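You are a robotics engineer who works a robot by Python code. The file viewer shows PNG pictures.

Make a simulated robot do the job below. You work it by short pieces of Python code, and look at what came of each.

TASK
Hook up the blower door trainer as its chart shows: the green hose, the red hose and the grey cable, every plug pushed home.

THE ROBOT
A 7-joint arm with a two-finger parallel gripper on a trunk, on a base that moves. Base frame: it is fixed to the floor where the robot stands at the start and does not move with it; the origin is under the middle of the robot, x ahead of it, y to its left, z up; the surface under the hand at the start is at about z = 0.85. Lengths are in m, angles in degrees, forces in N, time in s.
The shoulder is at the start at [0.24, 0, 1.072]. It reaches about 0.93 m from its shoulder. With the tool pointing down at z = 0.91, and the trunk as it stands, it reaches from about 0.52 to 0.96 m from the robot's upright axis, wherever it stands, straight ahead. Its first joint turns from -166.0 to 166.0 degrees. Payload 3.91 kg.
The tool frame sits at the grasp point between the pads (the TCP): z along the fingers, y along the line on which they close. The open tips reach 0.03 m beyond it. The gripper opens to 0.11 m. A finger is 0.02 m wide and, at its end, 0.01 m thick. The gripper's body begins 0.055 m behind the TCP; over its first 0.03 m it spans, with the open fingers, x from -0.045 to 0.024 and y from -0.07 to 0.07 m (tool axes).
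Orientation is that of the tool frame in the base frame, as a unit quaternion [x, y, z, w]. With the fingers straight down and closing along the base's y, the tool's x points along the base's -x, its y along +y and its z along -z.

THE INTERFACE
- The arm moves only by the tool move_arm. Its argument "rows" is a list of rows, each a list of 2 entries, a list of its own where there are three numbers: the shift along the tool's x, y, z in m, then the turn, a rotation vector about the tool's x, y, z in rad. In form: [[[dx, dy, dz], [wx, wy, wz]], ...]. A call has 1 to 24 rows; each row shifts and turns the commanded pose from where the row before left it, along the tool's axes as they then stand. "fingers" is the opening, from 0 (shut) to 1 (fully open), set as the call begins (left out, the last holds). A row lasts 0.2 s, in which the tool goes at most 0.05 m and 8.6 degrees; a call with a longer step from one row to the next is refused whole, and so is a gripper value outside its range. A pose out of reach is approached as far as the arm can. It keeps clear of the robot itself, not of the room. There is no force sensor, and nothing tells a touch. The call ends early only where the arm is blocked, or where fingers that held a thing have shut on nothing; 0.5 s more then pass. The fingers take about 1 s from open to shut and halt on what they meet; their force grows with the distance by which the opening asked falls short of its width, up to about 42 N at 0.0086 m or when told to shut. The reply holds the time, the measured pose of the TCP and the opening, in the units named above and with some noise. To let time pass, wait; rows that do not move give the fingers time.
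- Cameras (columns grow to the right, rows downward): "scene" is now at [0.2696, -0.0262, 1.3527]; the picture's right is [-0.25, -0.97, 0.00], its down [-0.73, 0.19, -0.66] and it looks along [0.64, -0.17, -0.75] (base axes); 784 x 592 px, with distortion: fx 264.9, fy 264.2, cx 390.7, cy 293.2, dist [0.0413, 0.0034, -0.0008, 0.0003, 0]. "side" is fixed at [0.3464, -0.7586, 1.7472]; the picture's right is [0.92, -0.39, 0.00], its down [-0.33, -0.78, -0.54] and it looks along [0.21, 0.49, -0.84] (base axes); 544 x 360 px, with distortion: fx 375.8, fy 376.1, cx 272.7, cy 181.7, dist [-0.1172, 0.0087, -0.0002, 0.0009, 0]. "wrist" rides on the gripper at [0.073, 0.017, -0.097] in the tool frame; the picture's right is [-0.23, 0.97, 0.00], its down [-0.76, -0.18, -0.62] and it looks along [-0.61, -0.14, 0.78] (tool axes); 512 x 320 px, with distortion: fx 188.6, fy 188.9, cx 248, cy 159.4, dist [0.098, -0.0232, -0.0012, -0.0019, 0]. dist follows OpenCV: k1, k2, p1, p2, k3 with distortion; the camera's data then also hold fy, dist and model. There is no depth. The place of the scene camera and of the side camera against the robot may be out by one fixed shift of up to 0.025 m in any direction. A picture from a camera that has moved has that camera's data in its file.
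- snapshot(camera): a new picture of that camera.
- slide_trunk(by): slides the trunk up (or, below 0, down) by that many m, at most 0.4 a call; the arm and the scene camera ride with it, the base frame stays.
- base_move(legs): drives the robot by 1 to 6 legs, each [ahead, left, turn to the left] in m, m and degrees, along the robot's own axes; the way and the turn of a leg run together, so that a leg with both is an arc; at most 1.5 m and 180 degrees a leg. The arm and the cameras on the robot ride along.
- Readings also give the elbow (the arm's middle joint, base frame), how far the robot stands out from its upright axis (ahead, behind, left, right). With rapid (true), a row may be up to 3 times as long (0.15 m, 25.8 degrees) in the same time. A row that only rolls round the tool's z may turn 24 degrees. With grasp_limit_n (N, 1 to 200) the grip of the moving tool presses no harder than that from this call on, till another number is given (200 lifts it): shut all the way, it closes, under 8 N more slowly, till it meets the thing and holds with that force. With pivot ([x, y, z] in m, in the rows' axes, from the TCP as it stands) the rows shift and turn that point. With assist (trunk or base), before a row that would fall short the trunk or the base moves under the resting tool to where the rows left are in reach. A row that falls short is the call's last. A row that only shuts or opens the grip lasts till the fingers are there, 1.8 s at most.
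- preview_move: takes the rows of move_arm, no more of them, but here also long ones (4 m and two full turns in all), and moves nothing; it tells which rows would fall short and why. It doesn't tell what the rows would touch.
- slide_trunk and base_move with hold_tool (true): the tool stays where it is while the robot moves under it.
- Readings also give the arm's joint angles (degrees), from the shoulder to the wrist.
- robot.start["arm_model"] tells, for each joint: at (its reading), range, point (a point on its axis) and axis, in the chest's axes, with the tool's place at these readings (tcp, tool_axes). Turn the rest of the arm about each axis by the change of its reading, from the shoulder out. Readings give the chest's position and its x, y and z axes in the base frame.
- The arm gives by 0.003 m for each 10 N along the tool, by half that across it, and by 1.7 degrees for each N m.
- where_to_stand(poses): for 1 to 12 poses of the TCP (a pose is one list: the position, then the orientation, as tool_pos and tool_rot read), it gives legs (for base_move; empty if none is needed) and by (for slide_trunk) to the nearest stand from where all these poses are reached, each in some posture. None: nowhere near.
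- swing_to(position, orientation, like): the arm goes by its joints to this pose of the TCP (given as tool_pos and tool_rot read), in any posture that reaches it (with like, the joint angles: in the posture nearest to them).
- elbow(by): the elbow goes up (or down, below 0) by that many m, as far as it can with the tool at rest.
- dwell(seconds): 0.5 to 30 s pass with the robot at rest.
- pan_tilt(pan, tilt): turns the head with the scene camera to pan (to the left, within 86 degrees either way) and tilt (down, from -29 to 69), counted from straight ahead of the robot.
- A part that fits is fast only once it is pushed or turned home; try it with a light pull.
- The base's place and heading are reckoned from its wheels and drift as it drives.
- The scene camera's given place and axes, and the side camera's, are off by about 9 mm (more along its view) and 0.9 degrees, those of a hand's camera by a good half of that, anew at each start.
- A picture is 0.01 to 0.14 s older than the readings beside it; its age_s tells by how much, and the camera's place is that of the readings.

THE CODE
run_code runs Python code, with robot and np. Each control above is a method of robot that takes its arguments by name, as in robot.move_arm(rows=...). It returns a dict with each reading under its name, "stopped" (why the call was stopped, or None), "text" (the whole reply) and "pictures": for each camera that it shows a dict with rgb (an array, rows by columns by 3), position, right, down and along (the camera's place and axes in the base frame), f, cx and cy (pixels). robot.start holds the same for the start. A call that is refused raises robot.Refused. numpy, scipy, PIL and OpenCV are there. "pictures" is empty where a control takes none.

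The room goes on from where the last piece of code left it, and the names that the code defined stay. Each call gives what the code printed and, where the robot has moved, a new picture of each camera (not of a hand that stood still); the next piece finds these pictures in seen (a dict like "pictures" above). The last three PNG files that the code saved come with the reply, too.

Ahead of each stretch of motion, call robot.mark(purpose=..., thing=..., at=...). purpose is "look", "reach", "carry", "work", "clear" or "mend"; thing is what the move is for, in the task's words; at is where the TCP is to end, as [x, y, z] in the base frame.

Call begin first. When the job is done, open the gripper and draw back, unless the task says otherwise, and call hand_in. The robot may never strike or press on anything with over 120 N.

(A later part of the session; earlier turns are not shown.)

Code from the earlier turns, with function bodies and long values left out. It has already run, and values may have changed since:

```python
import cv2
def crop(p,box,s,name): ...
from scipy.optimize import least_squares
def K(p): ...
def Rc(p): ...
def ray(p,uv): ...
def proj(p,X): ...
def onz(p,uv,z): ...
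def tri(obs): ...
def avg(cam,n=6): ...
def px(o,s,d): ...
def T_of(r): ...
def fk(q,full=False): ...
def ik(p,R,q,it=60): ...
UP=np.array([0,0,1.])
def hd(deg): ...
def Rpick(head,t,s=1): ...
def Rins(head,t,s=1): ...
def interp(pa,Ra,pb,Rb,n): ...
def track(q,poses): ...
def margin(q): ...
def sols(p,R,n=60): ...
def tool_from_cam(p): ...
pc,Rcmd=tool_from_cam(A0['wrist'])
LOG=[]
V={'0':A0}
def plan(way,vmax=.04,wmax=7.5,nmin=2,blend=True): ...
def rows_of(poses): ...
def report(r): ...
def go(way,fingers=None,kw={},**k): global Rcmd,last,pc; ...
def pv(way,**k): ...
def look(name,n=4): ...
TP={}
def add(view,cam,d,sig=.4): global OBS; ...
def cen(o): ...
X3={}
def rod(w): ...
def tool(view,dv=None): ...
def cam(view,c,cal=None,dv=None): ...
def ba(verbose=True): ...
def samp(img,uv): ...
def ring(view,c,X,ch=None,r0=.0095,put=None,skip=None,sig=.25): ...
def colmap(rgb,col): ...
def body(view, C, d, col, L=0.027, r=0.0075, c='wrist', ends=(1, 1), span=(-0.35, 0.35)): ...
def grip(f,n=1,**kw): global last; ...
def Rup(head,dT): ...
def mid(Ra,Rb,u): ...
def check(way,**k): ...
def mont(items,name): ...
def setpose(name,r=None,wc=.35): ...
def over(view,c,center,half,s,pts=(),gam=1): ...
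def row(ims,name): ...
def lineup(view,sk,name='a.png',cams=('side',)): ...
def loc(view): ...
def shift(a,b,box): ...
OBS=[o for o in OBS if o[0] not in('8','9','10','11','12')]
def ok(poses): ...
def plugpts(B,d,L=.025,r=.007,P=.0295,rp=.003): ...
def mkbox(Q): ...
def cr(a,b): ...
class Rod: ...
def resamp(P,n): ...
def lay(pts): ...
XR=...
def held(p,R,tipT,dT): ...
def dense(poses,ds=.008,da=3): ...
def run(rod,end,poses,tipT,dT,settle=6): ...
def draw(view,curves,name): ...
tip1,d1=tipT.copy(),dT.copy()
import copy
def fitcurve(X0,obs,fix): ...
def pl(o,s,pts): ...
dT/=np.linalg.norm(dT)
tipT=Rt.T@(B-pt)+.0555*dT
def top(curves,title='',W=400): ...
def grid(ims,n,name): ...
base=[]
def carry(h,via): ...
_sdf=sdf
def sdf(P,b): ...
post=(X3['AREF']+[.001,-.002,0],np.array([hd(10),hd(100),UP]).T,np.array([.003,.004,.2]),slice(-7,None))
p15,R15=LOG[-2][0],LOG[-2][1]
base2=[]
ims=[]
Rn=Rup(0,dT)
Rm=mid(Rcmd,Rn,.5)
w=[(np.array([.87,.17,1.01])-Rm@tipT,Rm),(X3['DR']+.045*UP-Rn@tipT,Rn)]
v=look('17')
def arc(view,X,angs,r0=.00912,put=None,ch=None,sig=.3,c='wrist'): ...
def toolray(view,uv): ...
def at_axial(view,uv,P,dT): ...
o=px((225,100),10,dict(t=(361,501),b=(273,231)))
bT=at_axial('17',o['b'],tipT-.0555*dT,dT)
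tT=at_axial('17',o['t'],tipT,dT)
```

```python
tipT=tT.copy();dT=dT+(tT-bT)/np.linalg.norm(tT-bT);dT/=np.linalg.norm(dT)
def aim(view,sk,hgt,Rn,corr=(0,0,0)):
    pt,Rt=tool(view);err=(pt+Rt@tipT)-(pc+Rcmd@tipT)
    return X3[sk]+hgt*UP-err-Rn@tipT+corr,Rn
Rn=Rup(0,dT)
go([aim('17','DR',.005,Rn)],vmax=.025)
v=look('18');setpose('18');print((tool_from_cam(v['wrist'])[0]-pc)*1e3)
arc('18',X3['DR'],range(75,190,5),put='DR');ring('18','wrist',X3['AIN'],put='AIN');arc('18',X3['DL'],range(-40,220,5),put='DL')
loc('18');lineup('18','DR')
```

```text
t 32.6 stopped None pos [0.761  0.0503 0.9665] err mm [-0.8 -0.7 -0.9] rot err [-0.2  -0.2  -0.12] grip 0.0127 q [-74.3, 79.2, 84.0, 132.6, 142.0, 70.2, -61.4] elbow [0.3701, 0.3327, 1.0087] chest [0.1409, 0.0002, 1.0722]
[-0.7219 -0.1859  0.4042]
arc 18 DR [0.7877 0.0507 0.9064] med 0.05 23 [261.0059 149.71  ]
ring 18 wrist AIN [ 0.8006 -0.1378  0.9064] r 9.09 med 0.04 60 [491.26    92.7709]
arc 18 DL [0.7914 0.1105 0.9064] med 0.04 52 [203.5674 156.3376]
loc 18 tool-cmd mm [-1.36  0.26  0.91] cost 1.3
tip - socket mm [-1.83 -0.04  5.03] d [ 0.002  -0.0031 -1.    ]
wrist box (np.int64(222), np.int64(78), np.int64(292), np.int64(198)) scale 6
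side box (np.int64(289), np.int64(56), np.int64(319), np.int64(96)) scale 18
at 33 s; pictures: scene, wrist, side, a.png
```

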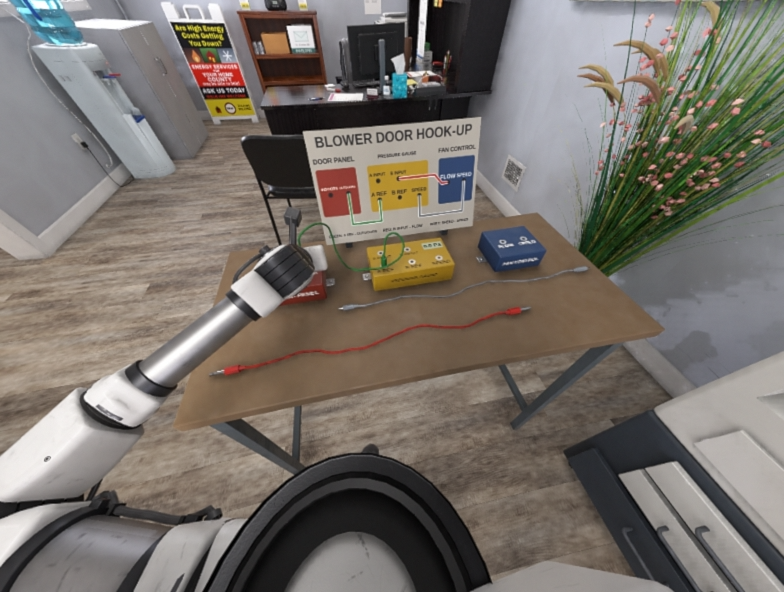

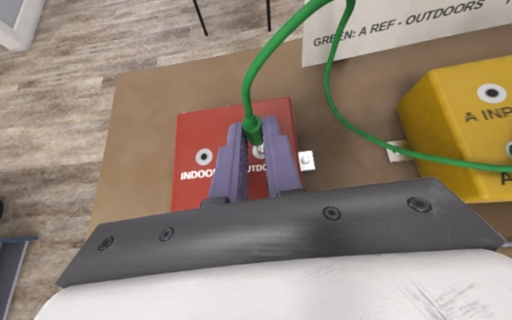

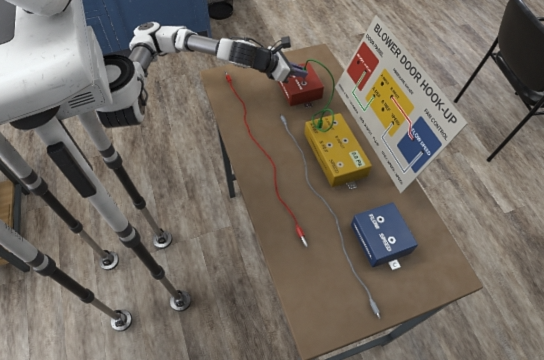

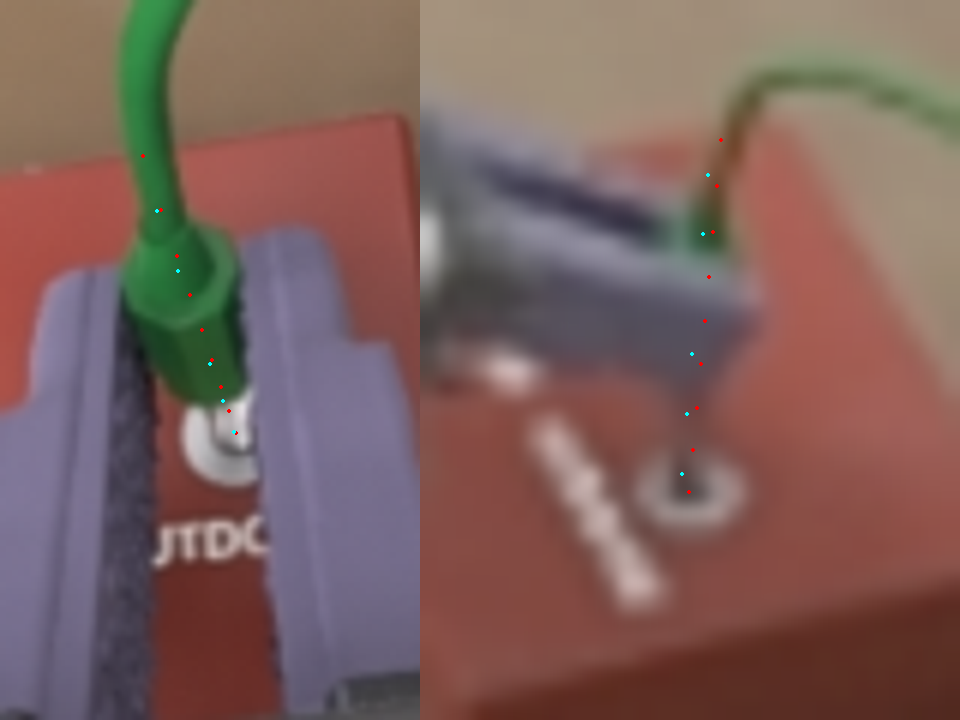

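```python
robot.mark(purpose='work',thing='push green hose plug into OUTDOORS',at=(pc+[.0015,0,-.035]).tolist())
a=pc+[.0015,0,-.002]
go([(a,Rn),(a+[0,0,-.011],Rn)],vmax=.004,blend=False)
def locD(n):
    v=look(n);setpose(n,wc=0);e=(tool_from_cam(v['wrist'])[0]-pc);print('cam-cmd',e*1e3)
    arc(n,X3['DL'],range(-40,220,5),put='DL');loc(n);pt,Rt=tool(n);print('tip',(pt+Rt@tipT-X3['DR'])*1e3);return e
e=locD('19')
if e[2]<.003:
    a=pc+[0,0,-.02]
    go([(a,Rn),(a+[.0015,0,-.008],Rn)],vmax=.005,blend=False)
    e=locD('20');lineup('20','DR')
else: lineup('19','DR')
```

```text
t 34.0 stopped None pos [0.7632 0.0523 0.9556] err mm [-0.1  1.3  1.2] rot err [-0.2  -0.36 -0.12] grip 0.0127 q [-74.4, 78.0, 85.7, 132.3, 144.0, 69.6, -61.4] elbow [0.3673, 0.3308, 0.9997] chest [0.1408, 0.0002, 1.0722]
cam-cmd [-0.9913  0.5247  0.9674]
arc 19 DL [0.7908 0.1109 0.9064] med 0.05 52 [198.5542 153.9813]
loc 19 tool-cmd mm [-0.98  0.75  1.07] cost 0.0
tip [ 0.081   0.3241 -7.7965]
t 35.7 stopped None pos [0.7628 0.0522 0.9343] err mm [-2.   1.2  7.9] rot err [ 0.05 -0.97 -0.11] grip 0.0127 q [-75.2, 76.3, 89.1, 132.3, 148.3, 67.8, -62.0] elbow [0.3628, 0.3321, 0.9873] chest [0.1384, 0.0, 1.0728]
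cam-cmd [-2.3854  0.6248  9.1599]
arc 20 DL [0.792  0.1118 0.9064] med 0.05 52 [188.4354 146.351 ]
loc 20 tool-cmd mm [-3.19  0.37  8.63] cost 0.8
tip [  0.2185   0.1841 -27.8601]
tip - socket mm [  0.22   0.18 -27.86] d [ 0.0173 -0.001  -0.9998]
wrist box (np.int64(216), np.int64(60), np.int64(286), np.int64(180)) scale 6
side box (np.int64(289), np.int64(56), np.int64(319), np.int64(96)) scale 18
at 36 s; pictures: scene, wrist, side, a.png
```

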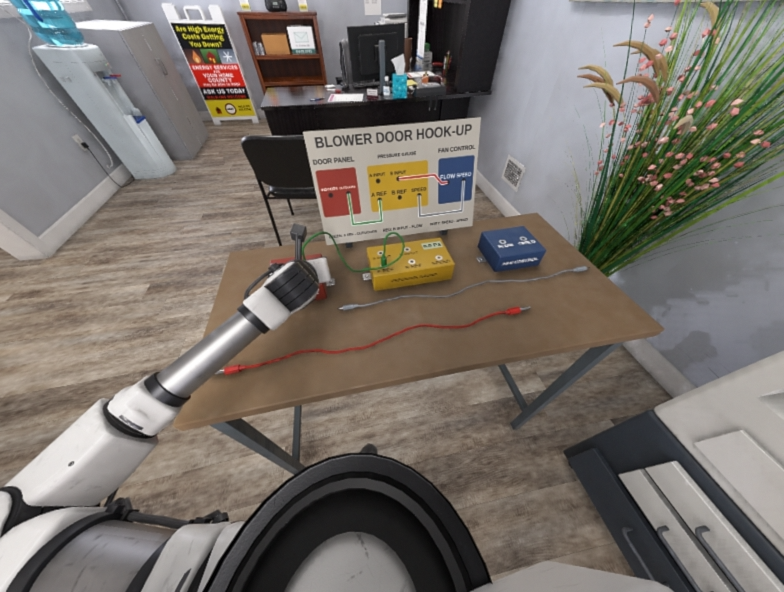

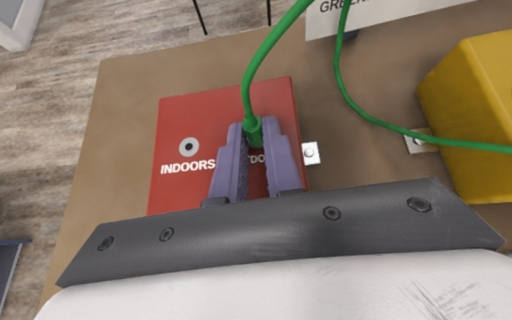

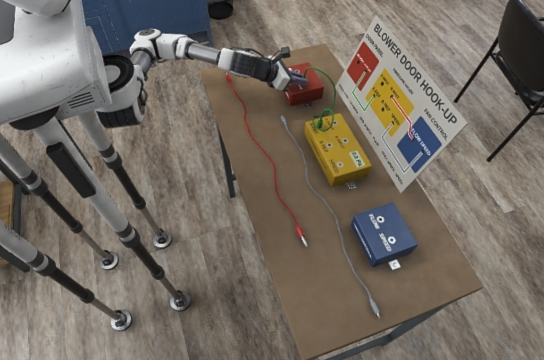

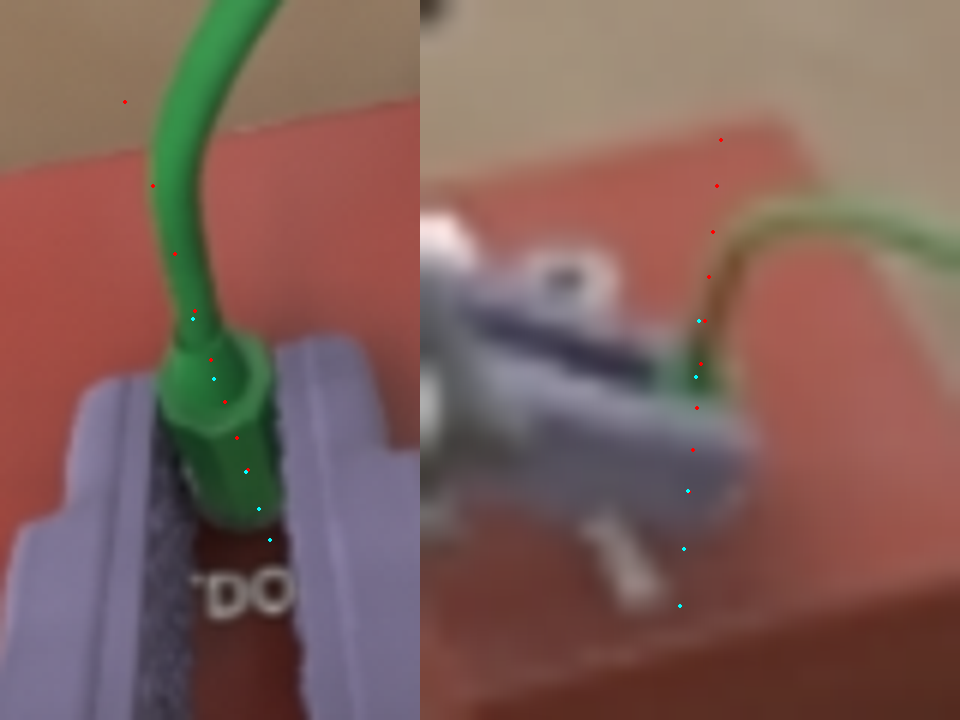

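```python
go([(pc+[.0005,0,-.002],Rn)],vmax=.003)
e=locD('21')
def aff(a,b,box):
    f=lambda w:cv2.GaussianBlur(V[w]['wrist']['rgb'][box[1]:box[3],box[0]:box[2]].mean(2).astype(np.float32),(0,0),.8)
    return cv2.findTransformECC(f(a),f(b),np.eye(2,3,dtype=np.float32),cv2.MOTION_AFFINE,(3,200,1e-6),None,1)[1]
print(shift('20','21',(160,130,208,176)),shift('20','21',(243,112,266,148)),shift('18','21',(243,118,266,142)))
mont([(V[w_]['wrist'],(225,100,285,170),10) for w_ in ['20','21']],'c.png')
```

```text
t 36.5 stopped None pos [0.7627 0.0522 0.9341] err mm [-2.6  1.2  9.7] rot err [ 0.01 -1.64 -0.26] grip 0.0127 q [-75.3, 76.0, 89.4, 132.4, 149.2, 67.7, -62.1] elbow [0.3639, 0.3296, 0.989] chest [0.1381, 0.0002, 1.0728]
cam-cmd [-2.4909 -0.5941 10.6627]
arc 21 DL [0.7924 0.1104 0.9064] med 0.04 52 [188.6089 146.612 ]
loc 21 tool-cmd mm [-3.73  0.26 10.46] cost 1.8
tip [  0.6657   0.1788 -27.8015]
[0.1543 0.2216] [-0.0324 -0.0956] [-0.1375 -0.1487]
at 37 s; pictures: scene, wrist, side, c.png
```

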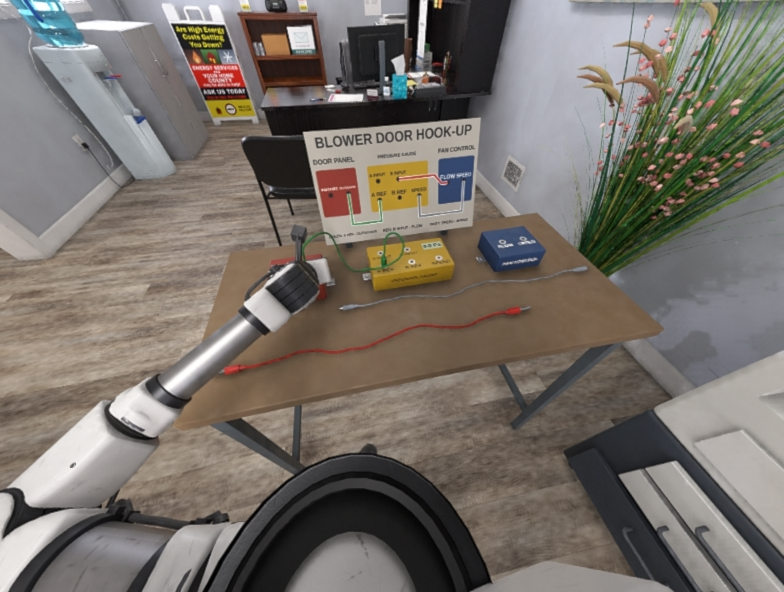

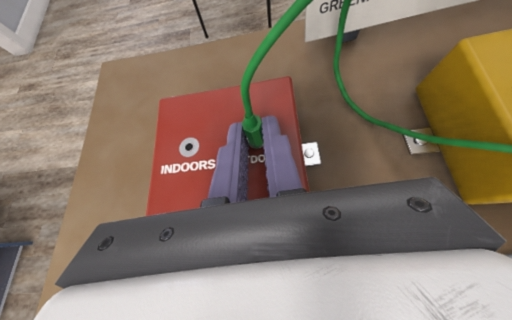

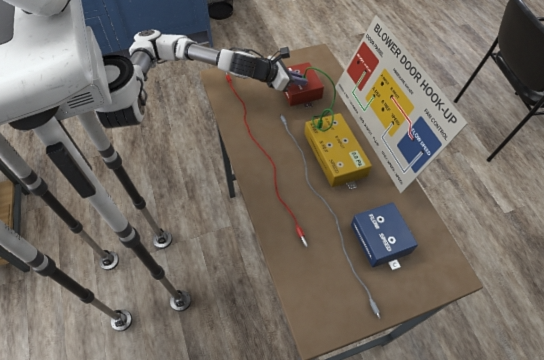

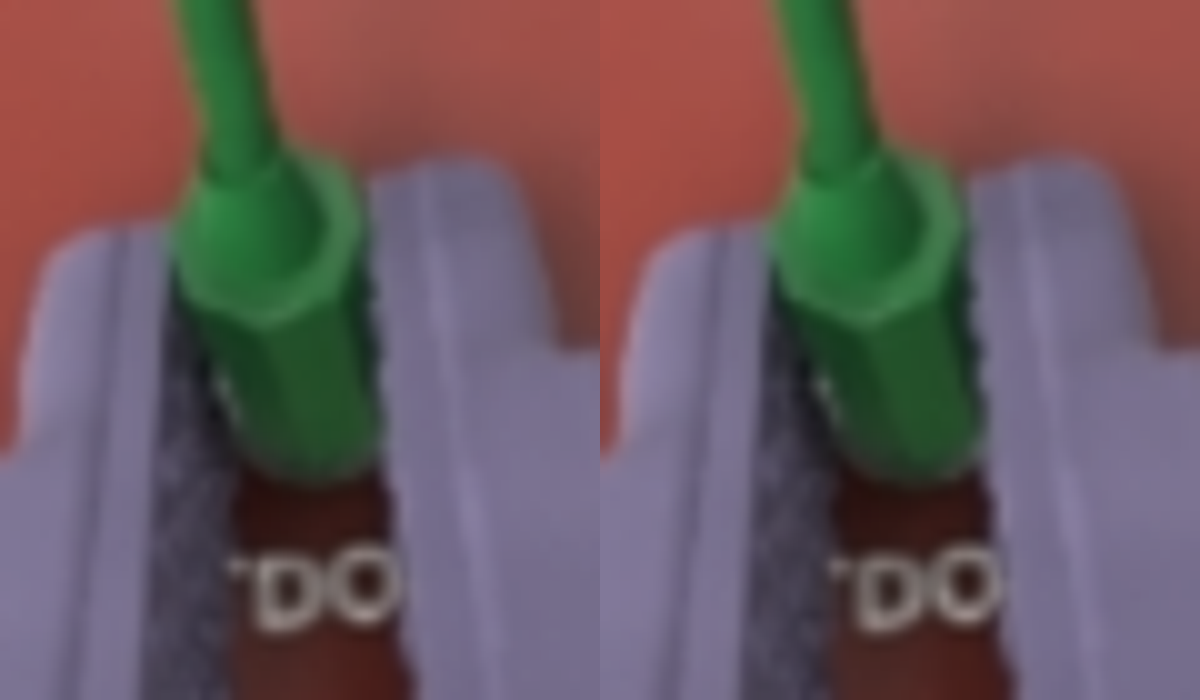

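```python
robot.mark(purpose='work',thing='light pull on green hose plug in OUTDOORS',at=(pc+[-.002,0,.0103]).tolist())
go([(pc+[-.002,0,.0103],Rn)],vmax=.006)
e=locD('22');print(shift('21','22',(160,130,208,176)))
mont([(V[w_]['wrist'],(225,100,285,170),8) for w_ in ['21','22']],'c.png')
mont([(V['22']['scene'],(280,200,460,330),4),(V['22']['side'],(270,50,380,170),5)],'a.png')
```

```text
t 37.5 stopped None pos [0.763  0.0519 0.934 ] err mm [-0.3  0.9 -0.7] rot err [-0.05 -0.36 -0.17] grip 0.0127 q [-74.9, 76.6, 88.5, 132.2, 147.3, 68.4, -61.9] elbow [0.3636, 0.3297, 0.9891] chest [0.1394, 0.0001, 1.0716]
cam-cmd [-1.0277  0.2107  0.642 ]
arc 22 DL [0.7908 0.111  0.9064] med 0.04 52 [188.6217 146.6191]
loc 22 tool-cmd mm [-1.03  0.38  0.73] cost 0.0
tip [  0.1917   0.2565 -27.7702]
[0.0802 0.0778]
at 38 s; pictures: scene, wrist, side, c.png, a.png
```

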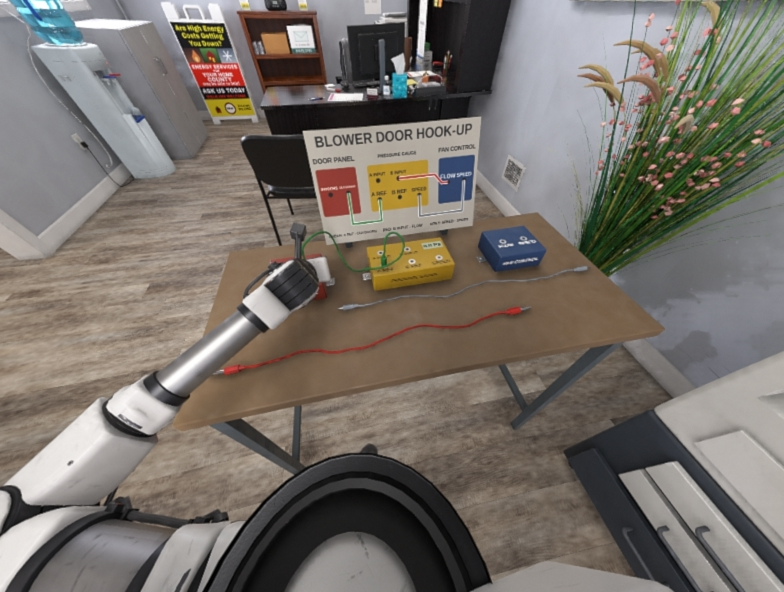

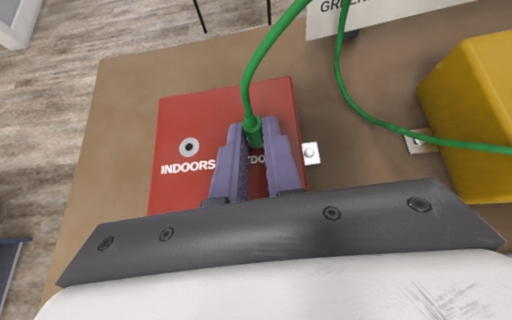

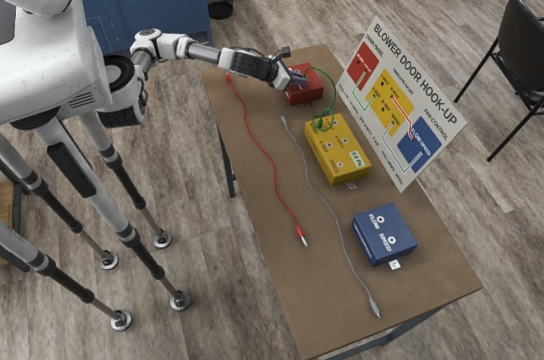

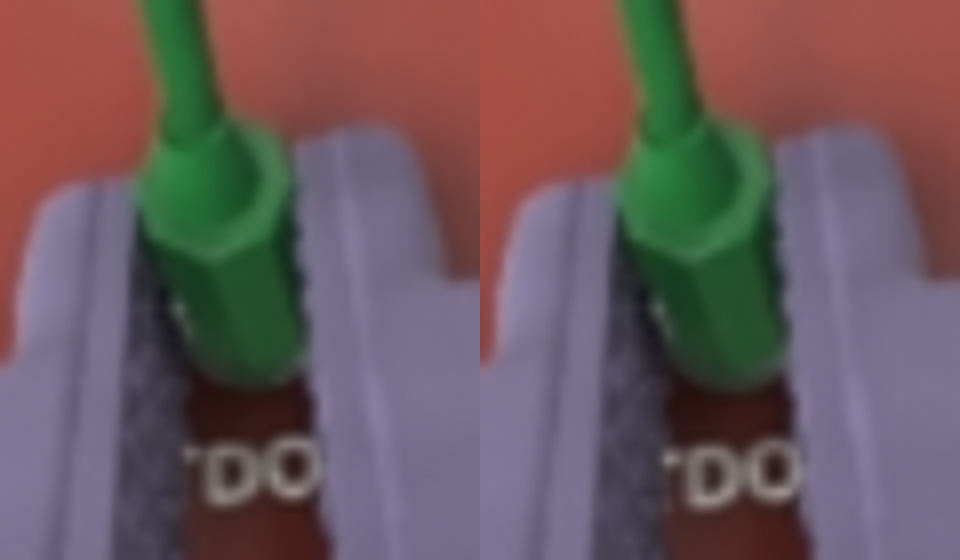

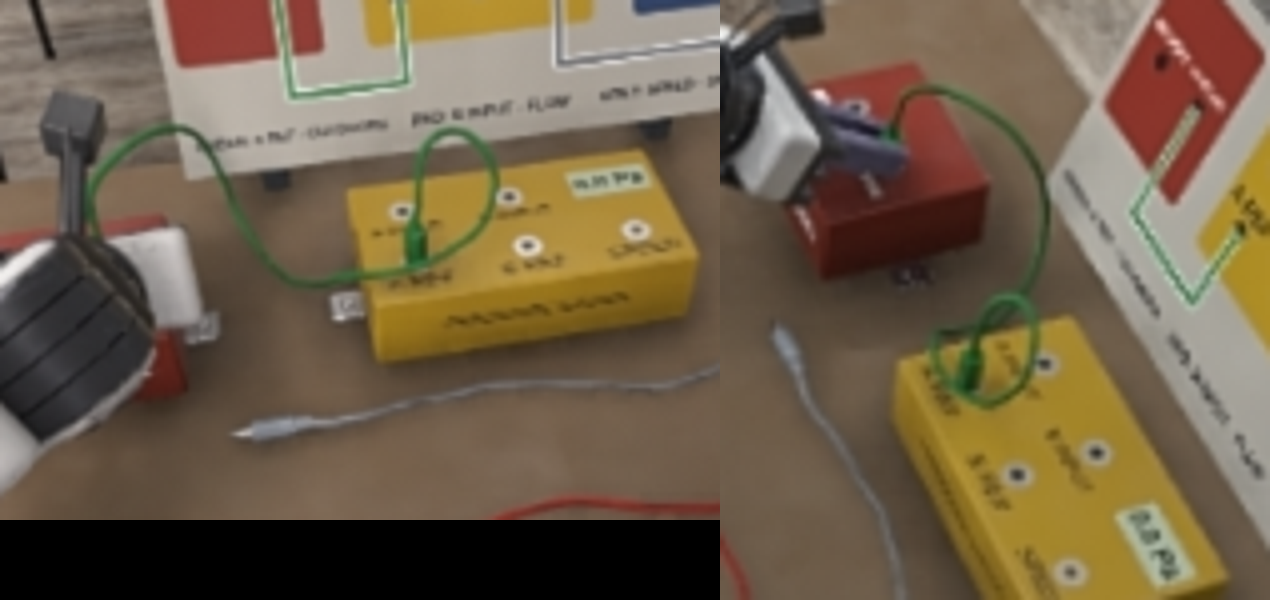

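```python
OBS=[o for o in OBS if o[0] not in('19','20','21','22')]
print(X3['rRc'],X3['rRt'])
h=-90.5;R=Rpick(h,45);G=X3['rRc']+hd(h)*.003;G[2]=.8583
p=G-.07*R[:,2]
way=[(pc-.075*Rcmd[:,2],Rcmd),([.63,-.03,1.02],mid(Rcmd,R,.25)),(p-.11*R[:,2],mid(Rcmd,R,.92)),(p,R)]
if ok(way):
    robot.mark(purpose='clear',thing='green hose plug in OUTDOORS',at=pc.tolist())
    grip(.3)
    robot.mark(purpose='reach',thing='red hose, right plug',at=(G-.03*R[:,2]).tolist())
    go(way)
    v=look('23');setpose('23')
    C,d,uv=body('23',[*X3['rRc'][:2],.859],hd(h),'r')
    crop(v['wrist'],(180,30,330,190),6,'a.png')
    mont([(v['side'],(275,55,350,140),10)],'b.png')
```

```text
[ 0.5645 -0.4043  0.8596] [ 0.5641 -0.4454  0.8572]
would fall short: row 2, 3 (row 2: joint 4 at its end (1 is at the shoulder); short by 0.069 m and 14.0 degrees; another posture of the arm reaches the last pose; with assist the robot looks for a place from which the rows are in reach)
at 38 s; pictures: scene, wrist, side
```

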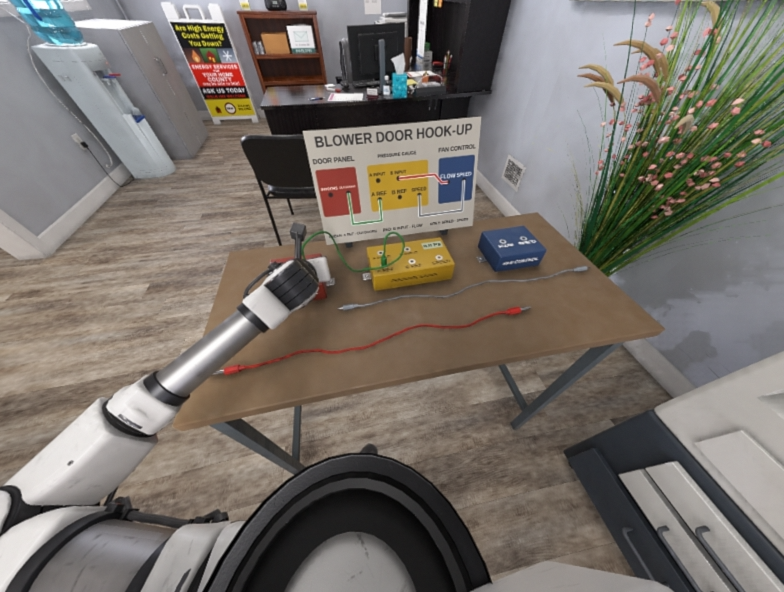

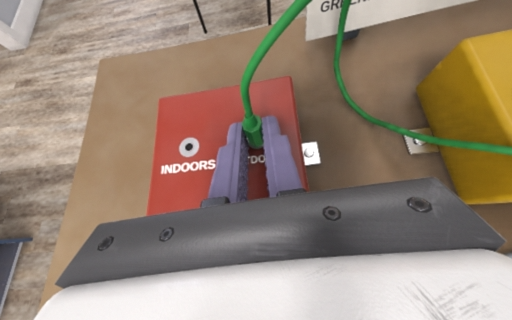

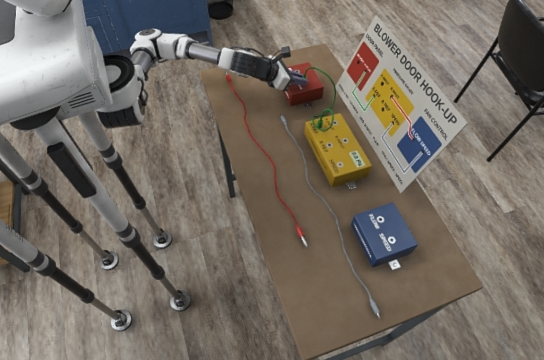

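```python
way=[(pc-.055*Rcmd[:,2],Rcmd),([.64,-.01,1.0],Rpick(-25,33)),(p-.09*R[:,2]+[.01,.02,0],Rpick(-82,38)),(p,R)]
check(way)
if ok(plan(way)):
    robot.mark(purpose='clear',thing='green hose plug in OUTDOORS',at=pc.tolist())
    grip(.3)
    robot.mark(purpose='reach',thing='red hose, right plug',at=(G-.03*R[:,2]).tolist())
    go(way)
    v=look('23');setpose('23')
    C,d,uv=body('23',[*X3['rRc'][:2],.859],hd(h),'r')
    crop(v['wrist'],(180,30,330,190),6,'a.png')
    mont([(v['side'],(275,55,350,140),10)],'b.png')
```

```text
0 [0.776 0.051 0.885] [-76.  77.  88. 134. 146.  70. -62.] 0.0
3 [0.708 0.029 0.917] [-79.  84.  80. 141. 126.  72. -56.] 0.0
6 [ 0.646 -0.011  0.934] [-75.  91.  72. 139.  98.  75. -42.] 0.0
9 [ 0.619 -0.102  0.928] [-66.  90.  73. 141.  95.  71. -33.] 0.0
12 [ 0.595 -0.202  0.918] [-52.  88.  76. 138.  94.  67. -22.] 0.0
15 [ 0.574 -0.302  0.893] [-37.  85.  81. 131.  95.  61. -11.] 0.0
18 [ 0.565 -0.371  0.847] [-30.  79.  88. 126. 102.  54.  -6.] 0.0
end 18 [-30.  79.  88. 126. 102.  54.  -6.] 2.2689026960476634e-06
every row is in reach
t 38.3 stopped None pos [0.7632 0.0519 0.9343] err mm [-0.1  0.9 -0.4] rot err [-0.05 -0.2  -0.17] grip 0.0332 q [-74.9, 76.6, 88.5, 132.2, 147.2, 68.5, -61.9] elbow [0.3654, 0.3281, 0.9889] chest [0.1395, 0.0001, 1.0718]
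t 42.6 stopped None pos [ 0.5655 -0.3585  0.9077] err mm [ 0.6 -0.7 -0.1] rot err [-0.15 -0.17 -0.13] grip 0.0332 q [-29.7, 79.0, 87.5, 126.0, 102.1, 53.6, -6.1] elbow [0.5635, 0.1456, 1.0028] chest [0.1395, 0.0001, 1.0712]
body 23 [ 0.5656 -0.4031  0.8591] [-0.0198 -0.9998 -0.0008] head -91.1 L 28.0 w 14.72 [253.1133 114.5669]
at 43 s; pictures: scene, wrist, side, a.png, b.png
```

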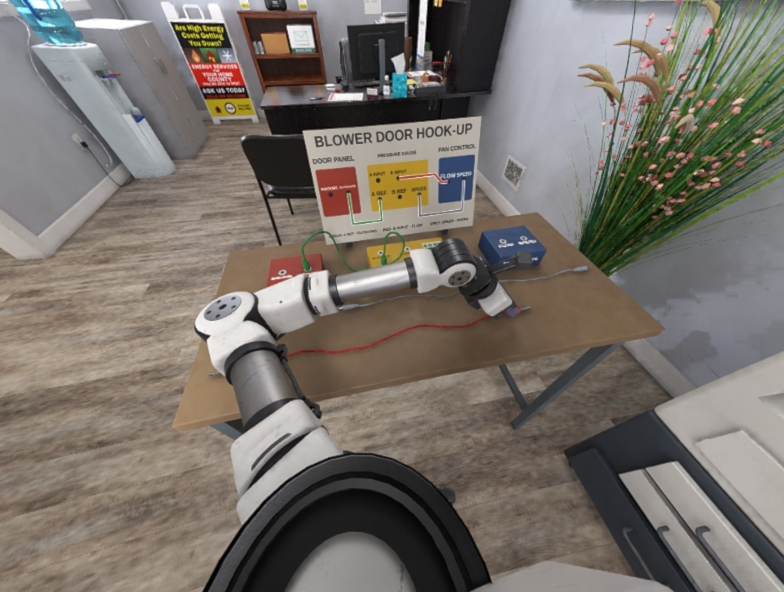

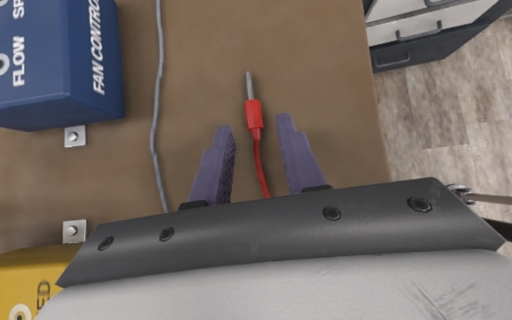

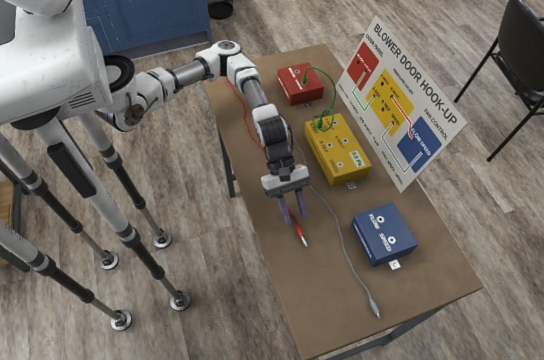

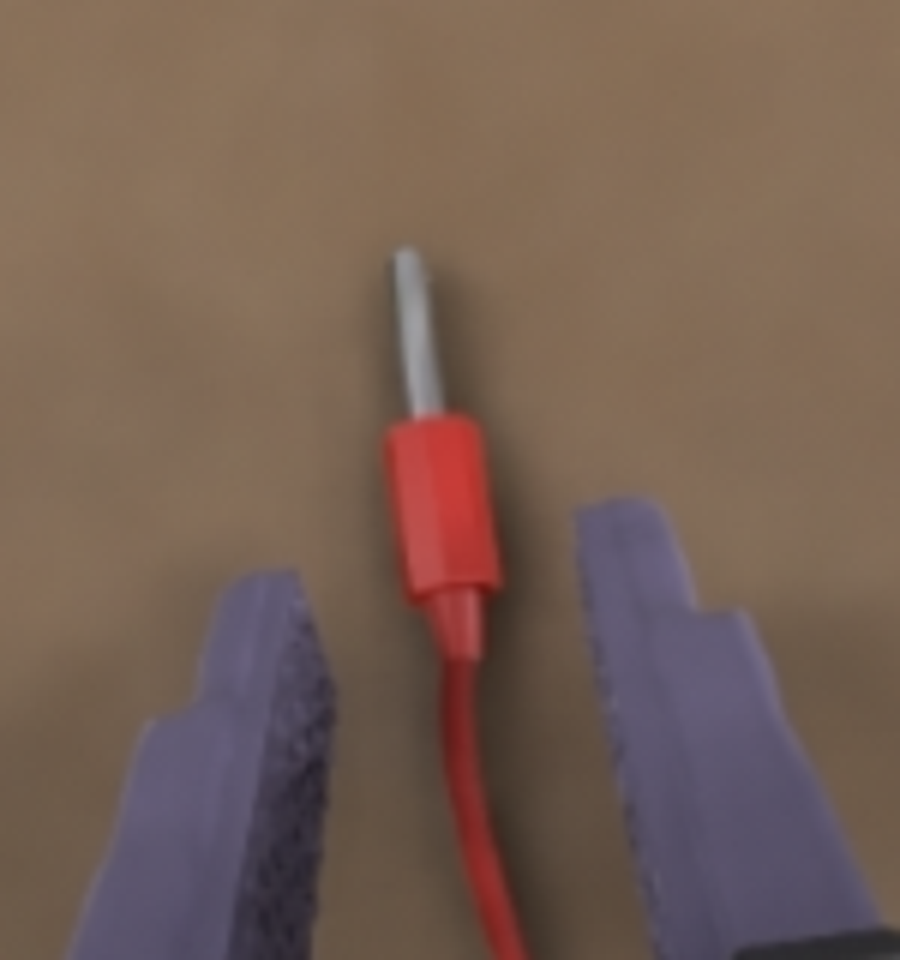

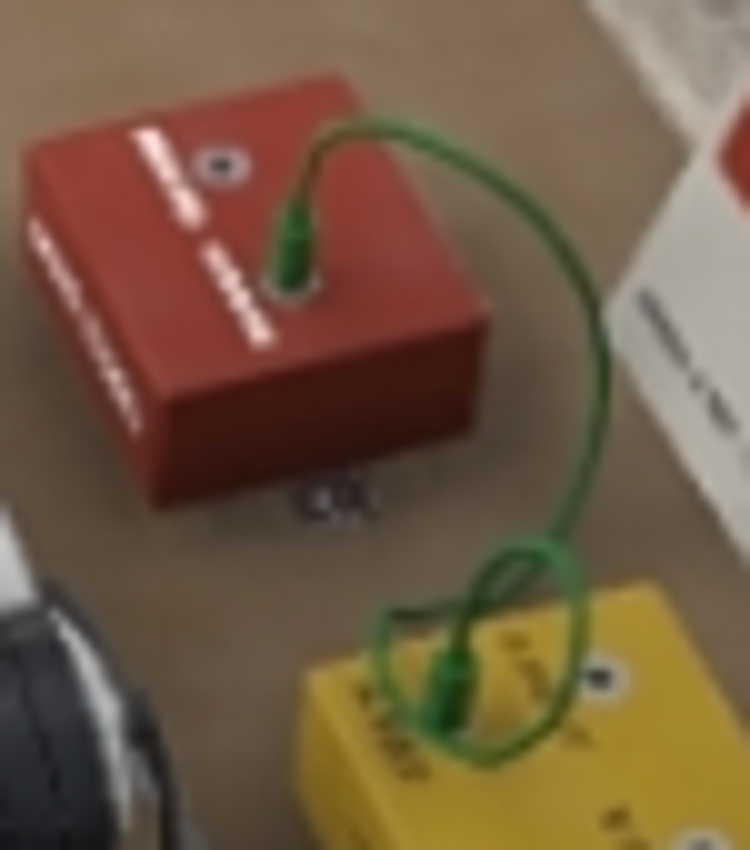

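```python
add('23','wrist',dict(rRc=uv),.3)
h=-91.1;R=Rpick(h,45);G=C+hd(h)*.003;G[2]=.8580
dT=d1.copy();tipT=tip1.copy()
Rn=Rup(20,dT);pg=G-.03*R[:,2]
Rm=mid(R,Rn,.6)
wayF=[(pg+[0,0,.06],mid(R,Rn,.08)),(np.array([.64,-.46,.97])-Rm@tipT,Rm),(X3['FLOW']+.05*UP-Rn@tipT,Rn)]
q=np.array(last['joint angles']);prev=(pc,Rcmd)
RL=Rpick(90,33,-1);RB_=Rins(45,33,-1)
for P_,R_ in [(pg,R)]+wayF+[(wayF[-1][0]-.085*UP,Rn),(np.array([.62,-.4,1.02]),mid(Rn,RL,.2)),(np.array([.59,-.02,.88]),RL),(np.array([.78,-.23,1.15]),RB_),(np.array([.78,-.23,.93]),RB_)]:
    q,e=track(q,interp(*prev,P_,R_,8));prev=(P_,R_);print(P_,q.round(0),round(e,4),fk(q,True)[2][3])
```

```text
[ 0.566  -0.3849  0.8792] [-26.  77.  91. 122. 106.  52.  -6.] 0.0 [0.571  0.1203 0.9907]
[ 0.566  -0.3849  0.9392] [-22.  86.  83. 121.  96.  60.  -3.] 0.0 [0.5863 0.1015 1.0495]
[ 0.6418 -0.4369  1.028 ] [  6. 110.  88.  87.  87.  91.  39.] 0.0 [ 0.5728 -0.0674  1.1959]
[ 0.7369 -0.4751  1.015 ] [ 24. 111. 109.  65. 106.  95.  75.] 0.0 [ 0.5357 -0.1697  1.1909]
[ 0.7369 -0.4751  0.93  ] [ 25. 105. 113.  67. 109.  91.  69.] 0.0 [ 0.5458 -0.1747  1.1511]
[ 0.62 -0.4   1.02] [ 15. 116. 102.  91.  94. 109.  46.] 0.0 [ 0.545  -0.1191  1.225 ]
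[ 0.59 -0.02  0.88] [-40. 110. 104. 129.  85. 100.   5.] 0.0 [0.5214 0.1961 1.1889]
[ 0.78 -0.23  1.15] [  -5.  124.   99.   85.  106.  113. -112.] 0.0 [ 0.5429 -0.0089  1.2699]
[ 0.78 -0.23  0.93] [  -2.  107.  112.   93.  116.  107. -131.] 0.0 [ 0.589  -0.0184  1.1643]
at 43 s; pictures: none, as the robot has not moved
```

```python
go([(pg,R)],vmax=.02)
v=look('24');setpose('24');print((tool_from_cam(v['wrist'])[0]-pc)*1e3)
C,d,uv=body('24',C,hd(h),'r');add('24','wrist',dict(rRc=uv),.3)
grip(0)
v=look('25');setpose('25')
mont([(V[w_]['wrist'],(225,70,285,175),8) for w_ in ['4','24','25']],'a.png')
```

```text
t 43.7 stopped None pos [ 0.5663 -0.3854  0.8794] err mm [ 0.3 -0.5  0.2] rot err [-0.19 -0.18  0.03] grip 0.0332 q [-25.6, 76.9, 90.4, 122.1, 105.9, 51.6, -6.1] elbow [0.5695, 0.1186, 0.9906] chest [0.1395, 0.0001, 1.0712]
[ 0.8288 -0.1848  1.6385]
body 24 [ 0.5652 -0.4031  0.8591] [-0.043  -0.9991 -0.0021] head -92.5 L 27.8 w 13.76 [256.6058 134.9661]
t 44.9 stopped None pos [ 0.5662 -0.3854  0.8794] err mm [ 0.2 -0.5  0.2] rot err [-0.19 -0.18  0.03] grip 0.0125 q [-25.6, 76.9, 90.4, 122.1, 105.9, 51.6, -6.1] elbow [0.5695, 0.1186, 0.9906] chest [0.1395, 0.0001, 1.0712]
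at 45 s; pictures: scene, wrist, side, a.png
```

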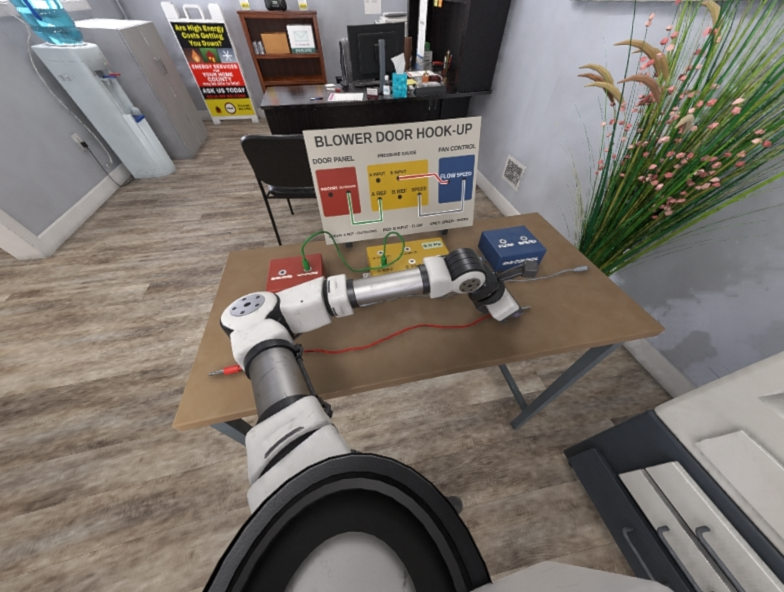

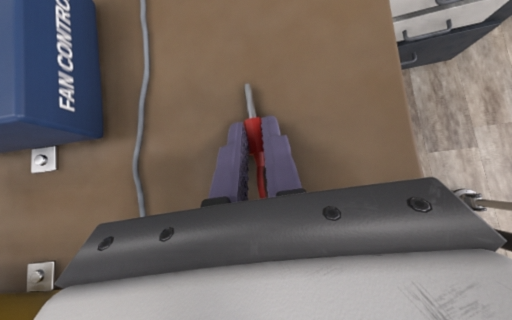

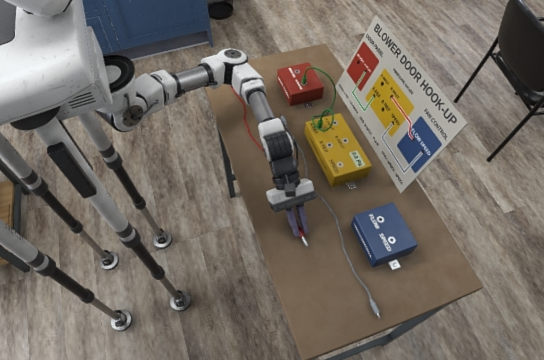

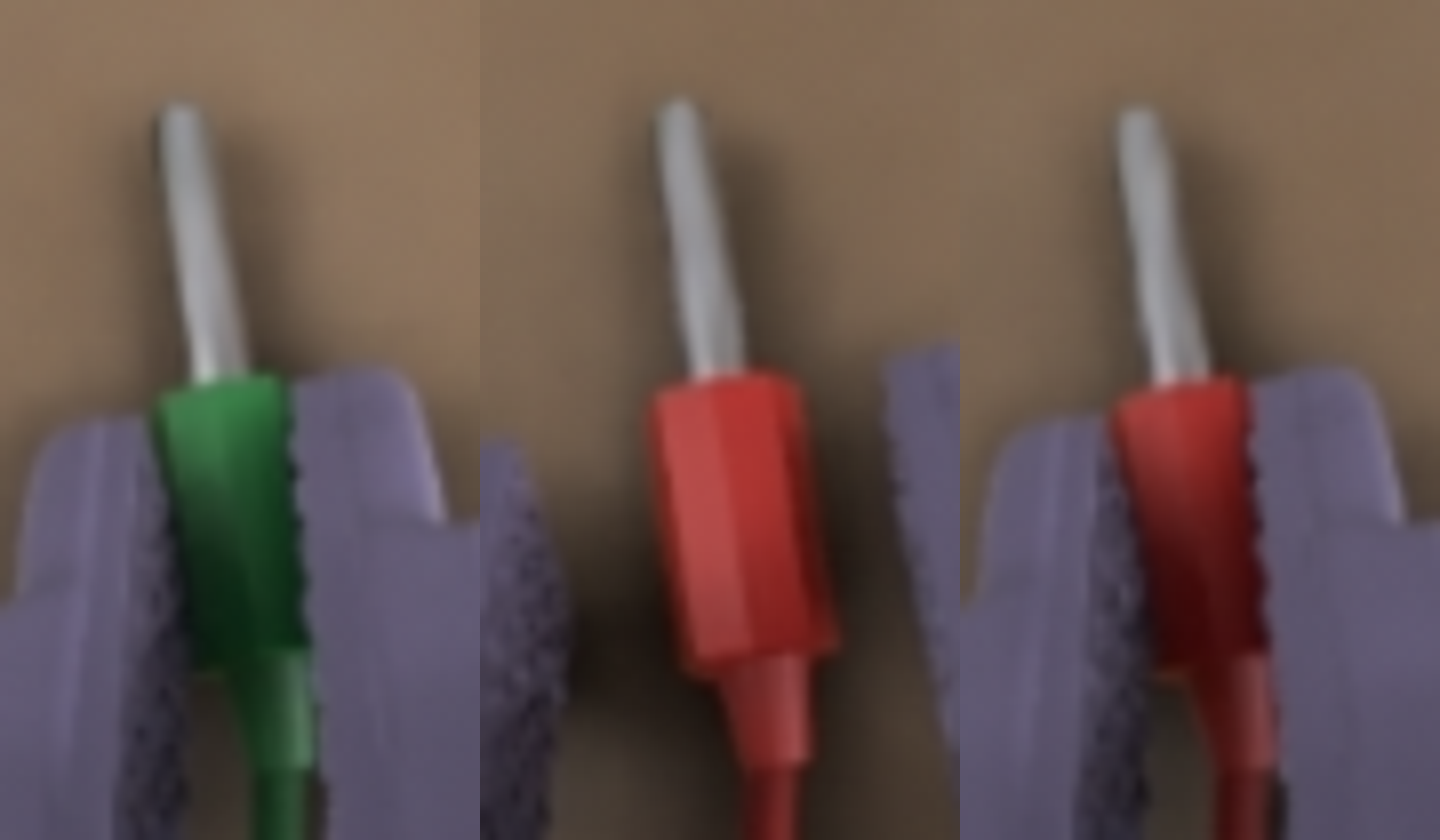

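```python
pt,Rt=tool('3');print('view3',Rt.T@(X3['gRc']-pt),Rt.T@(X3['gRt']-pt))
for w_ in ['7','8','9','10','11','12']:
    pt,Rt=TP[w_] if w_!='7' else tool('7');print(w_,(pt+Rt@tip1-X3['AREF'])*1e3)
tipL,dL=np.array([-.034,0,.052]),np.array([-.834,0,.552])
def sim_red(Lg,h1,via,h2,tw=0):
    r=Rod(XR,Lg);Rn=Rup(h1,d1);Rm=mid(Rcmd,Rn,.6)
    run(r,1,[(pc,Rcmd),(pc+.06*UP,mid(Rcmd,Rn,.08)),(np.array([.64,-.46,.97])-Rm@tip1,Rm),(X3['FLOW']+.05*UP-Rn@tip1,Rn),(X3['FLOW']-.03*UP-Rn@tip1,Rn)],tip1,d1)
    X1=r.X.copy();d=r.X[0]-r.X[1];h=np.degrees(np.arctan2(d[1],d[0]));RL=Rpick(h,33,-1);pL=r.X[1]-RL@(tipL-.067*dL);Rn=Rup(h2,dL);r.tw=tw
    w=[(pL,RL),(pL+.05*UP,RL)]+[(np.array(P)-mid(RL,Rn,u)@tipL,mid(RL,Rn,u)) for P,u in via+[(X3['BIN']+.05*UP,1),(X3['BIN']-.03*UP,1)]]
    return X1,run(r,0,w,tipL,dL,15).X
ims=[]
for nm,via in[('low',[([.62,-.1,1.0],.4),([.72,-.24,1.02],.9)]),('high',[([.64,-.08,1.1],.4),([.80,-.18,1.15],.85),([.82,-.21,1.05],1)]),('high left',[([.70,-.04,1.08],.4),([.84,-.1,1.12],.8),([.82,-.21,1.05],1)])]:
    res=[sim_red(Lg,20,via,45,tw) for Lg,tw in[(.055,0),(.065,-2),(.065,2),(.075,0)]]
    if not ims:ims.append(top([x[0] for x in res],'first',600))
    ims.append(top([x[1] for x in res],nm,600))
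grid(ims,2,'a.png')
```

```text
view3 [-0.0019  0.0008  0.0263] [0.0271 0.0011 0.0572]
7 [-2.548   0.0714 -6.2952]
8 [ -1.3077  -0.2085 -26.5968]
9 [ -0.7337   0.5627 -27.5382]
10 [ -2.3128   0.1096 -28.9283]
11 [ -1.3613  -1.0571 -29.1484]
12 [ -2.4226  -0.2929 -30.1642]
at 45 s; pictures: a.png
```

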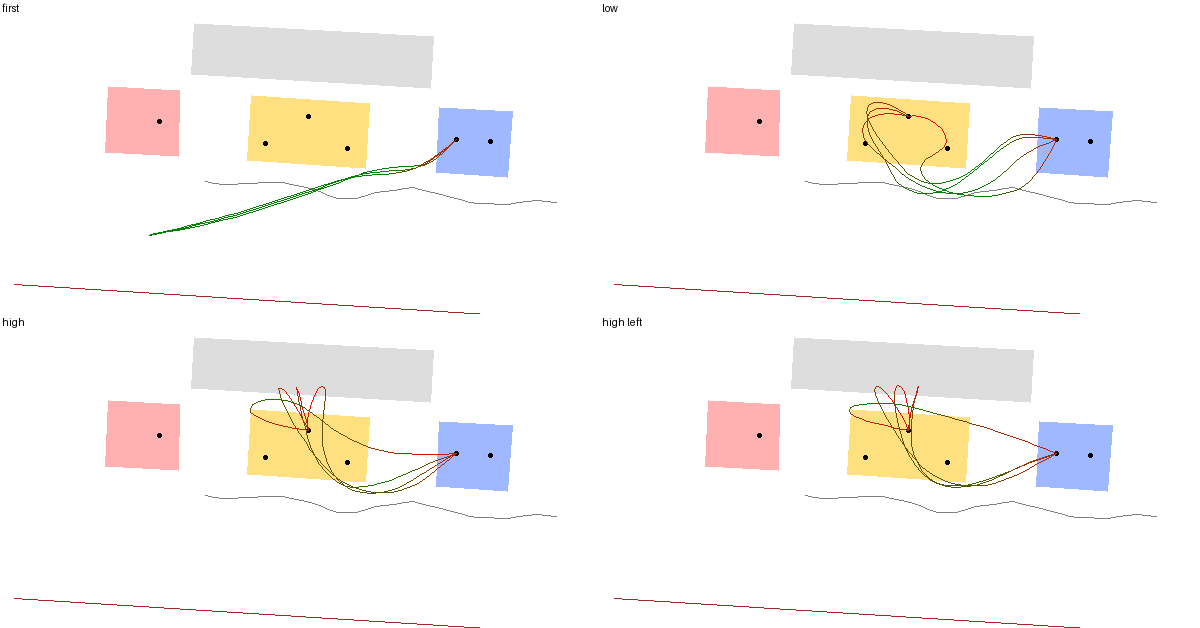

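```python
ims=[]
for nm,via in[('gap',[([.62,-.1,1.05],.35),([.72,-.33,1.12],.75),([.82,-.33,1.03],1)]),('gap high',[([.64,-.08,1.12],.35),([.80,-.25,1.2],.75),([.82,-.33,1.06],1)]),('gap far',[([.62,-.15,1.05],.35),([.74,-.38,1.12],.75),([.82,-.38,1.0],1)]),('back',[([.70,-.04,1.1],.35),([.85,-.15,1.15],.75),([.84,-.3,1.04],1)]),('back low',[([.72,-.0,1.05],.35),([.85,-.1,1.06],.75),([.83,-.28,1.0],1)]),('gap low',[([.60,-.15,.98],.35),([.72,-.36,1.0],.75),([.81,-.34,.98],1)])]:
    res=[sim_red(Lg,20,via,45,tw) for Lg,tw in[(.055,0),(.065,-2),(.065,2),(.075,0)]]
    ims.append(top([x[1] for x in res],nm,600))
grid(ims,2,'a.png')
```

```text
at 45 s; pictures: a.png
```

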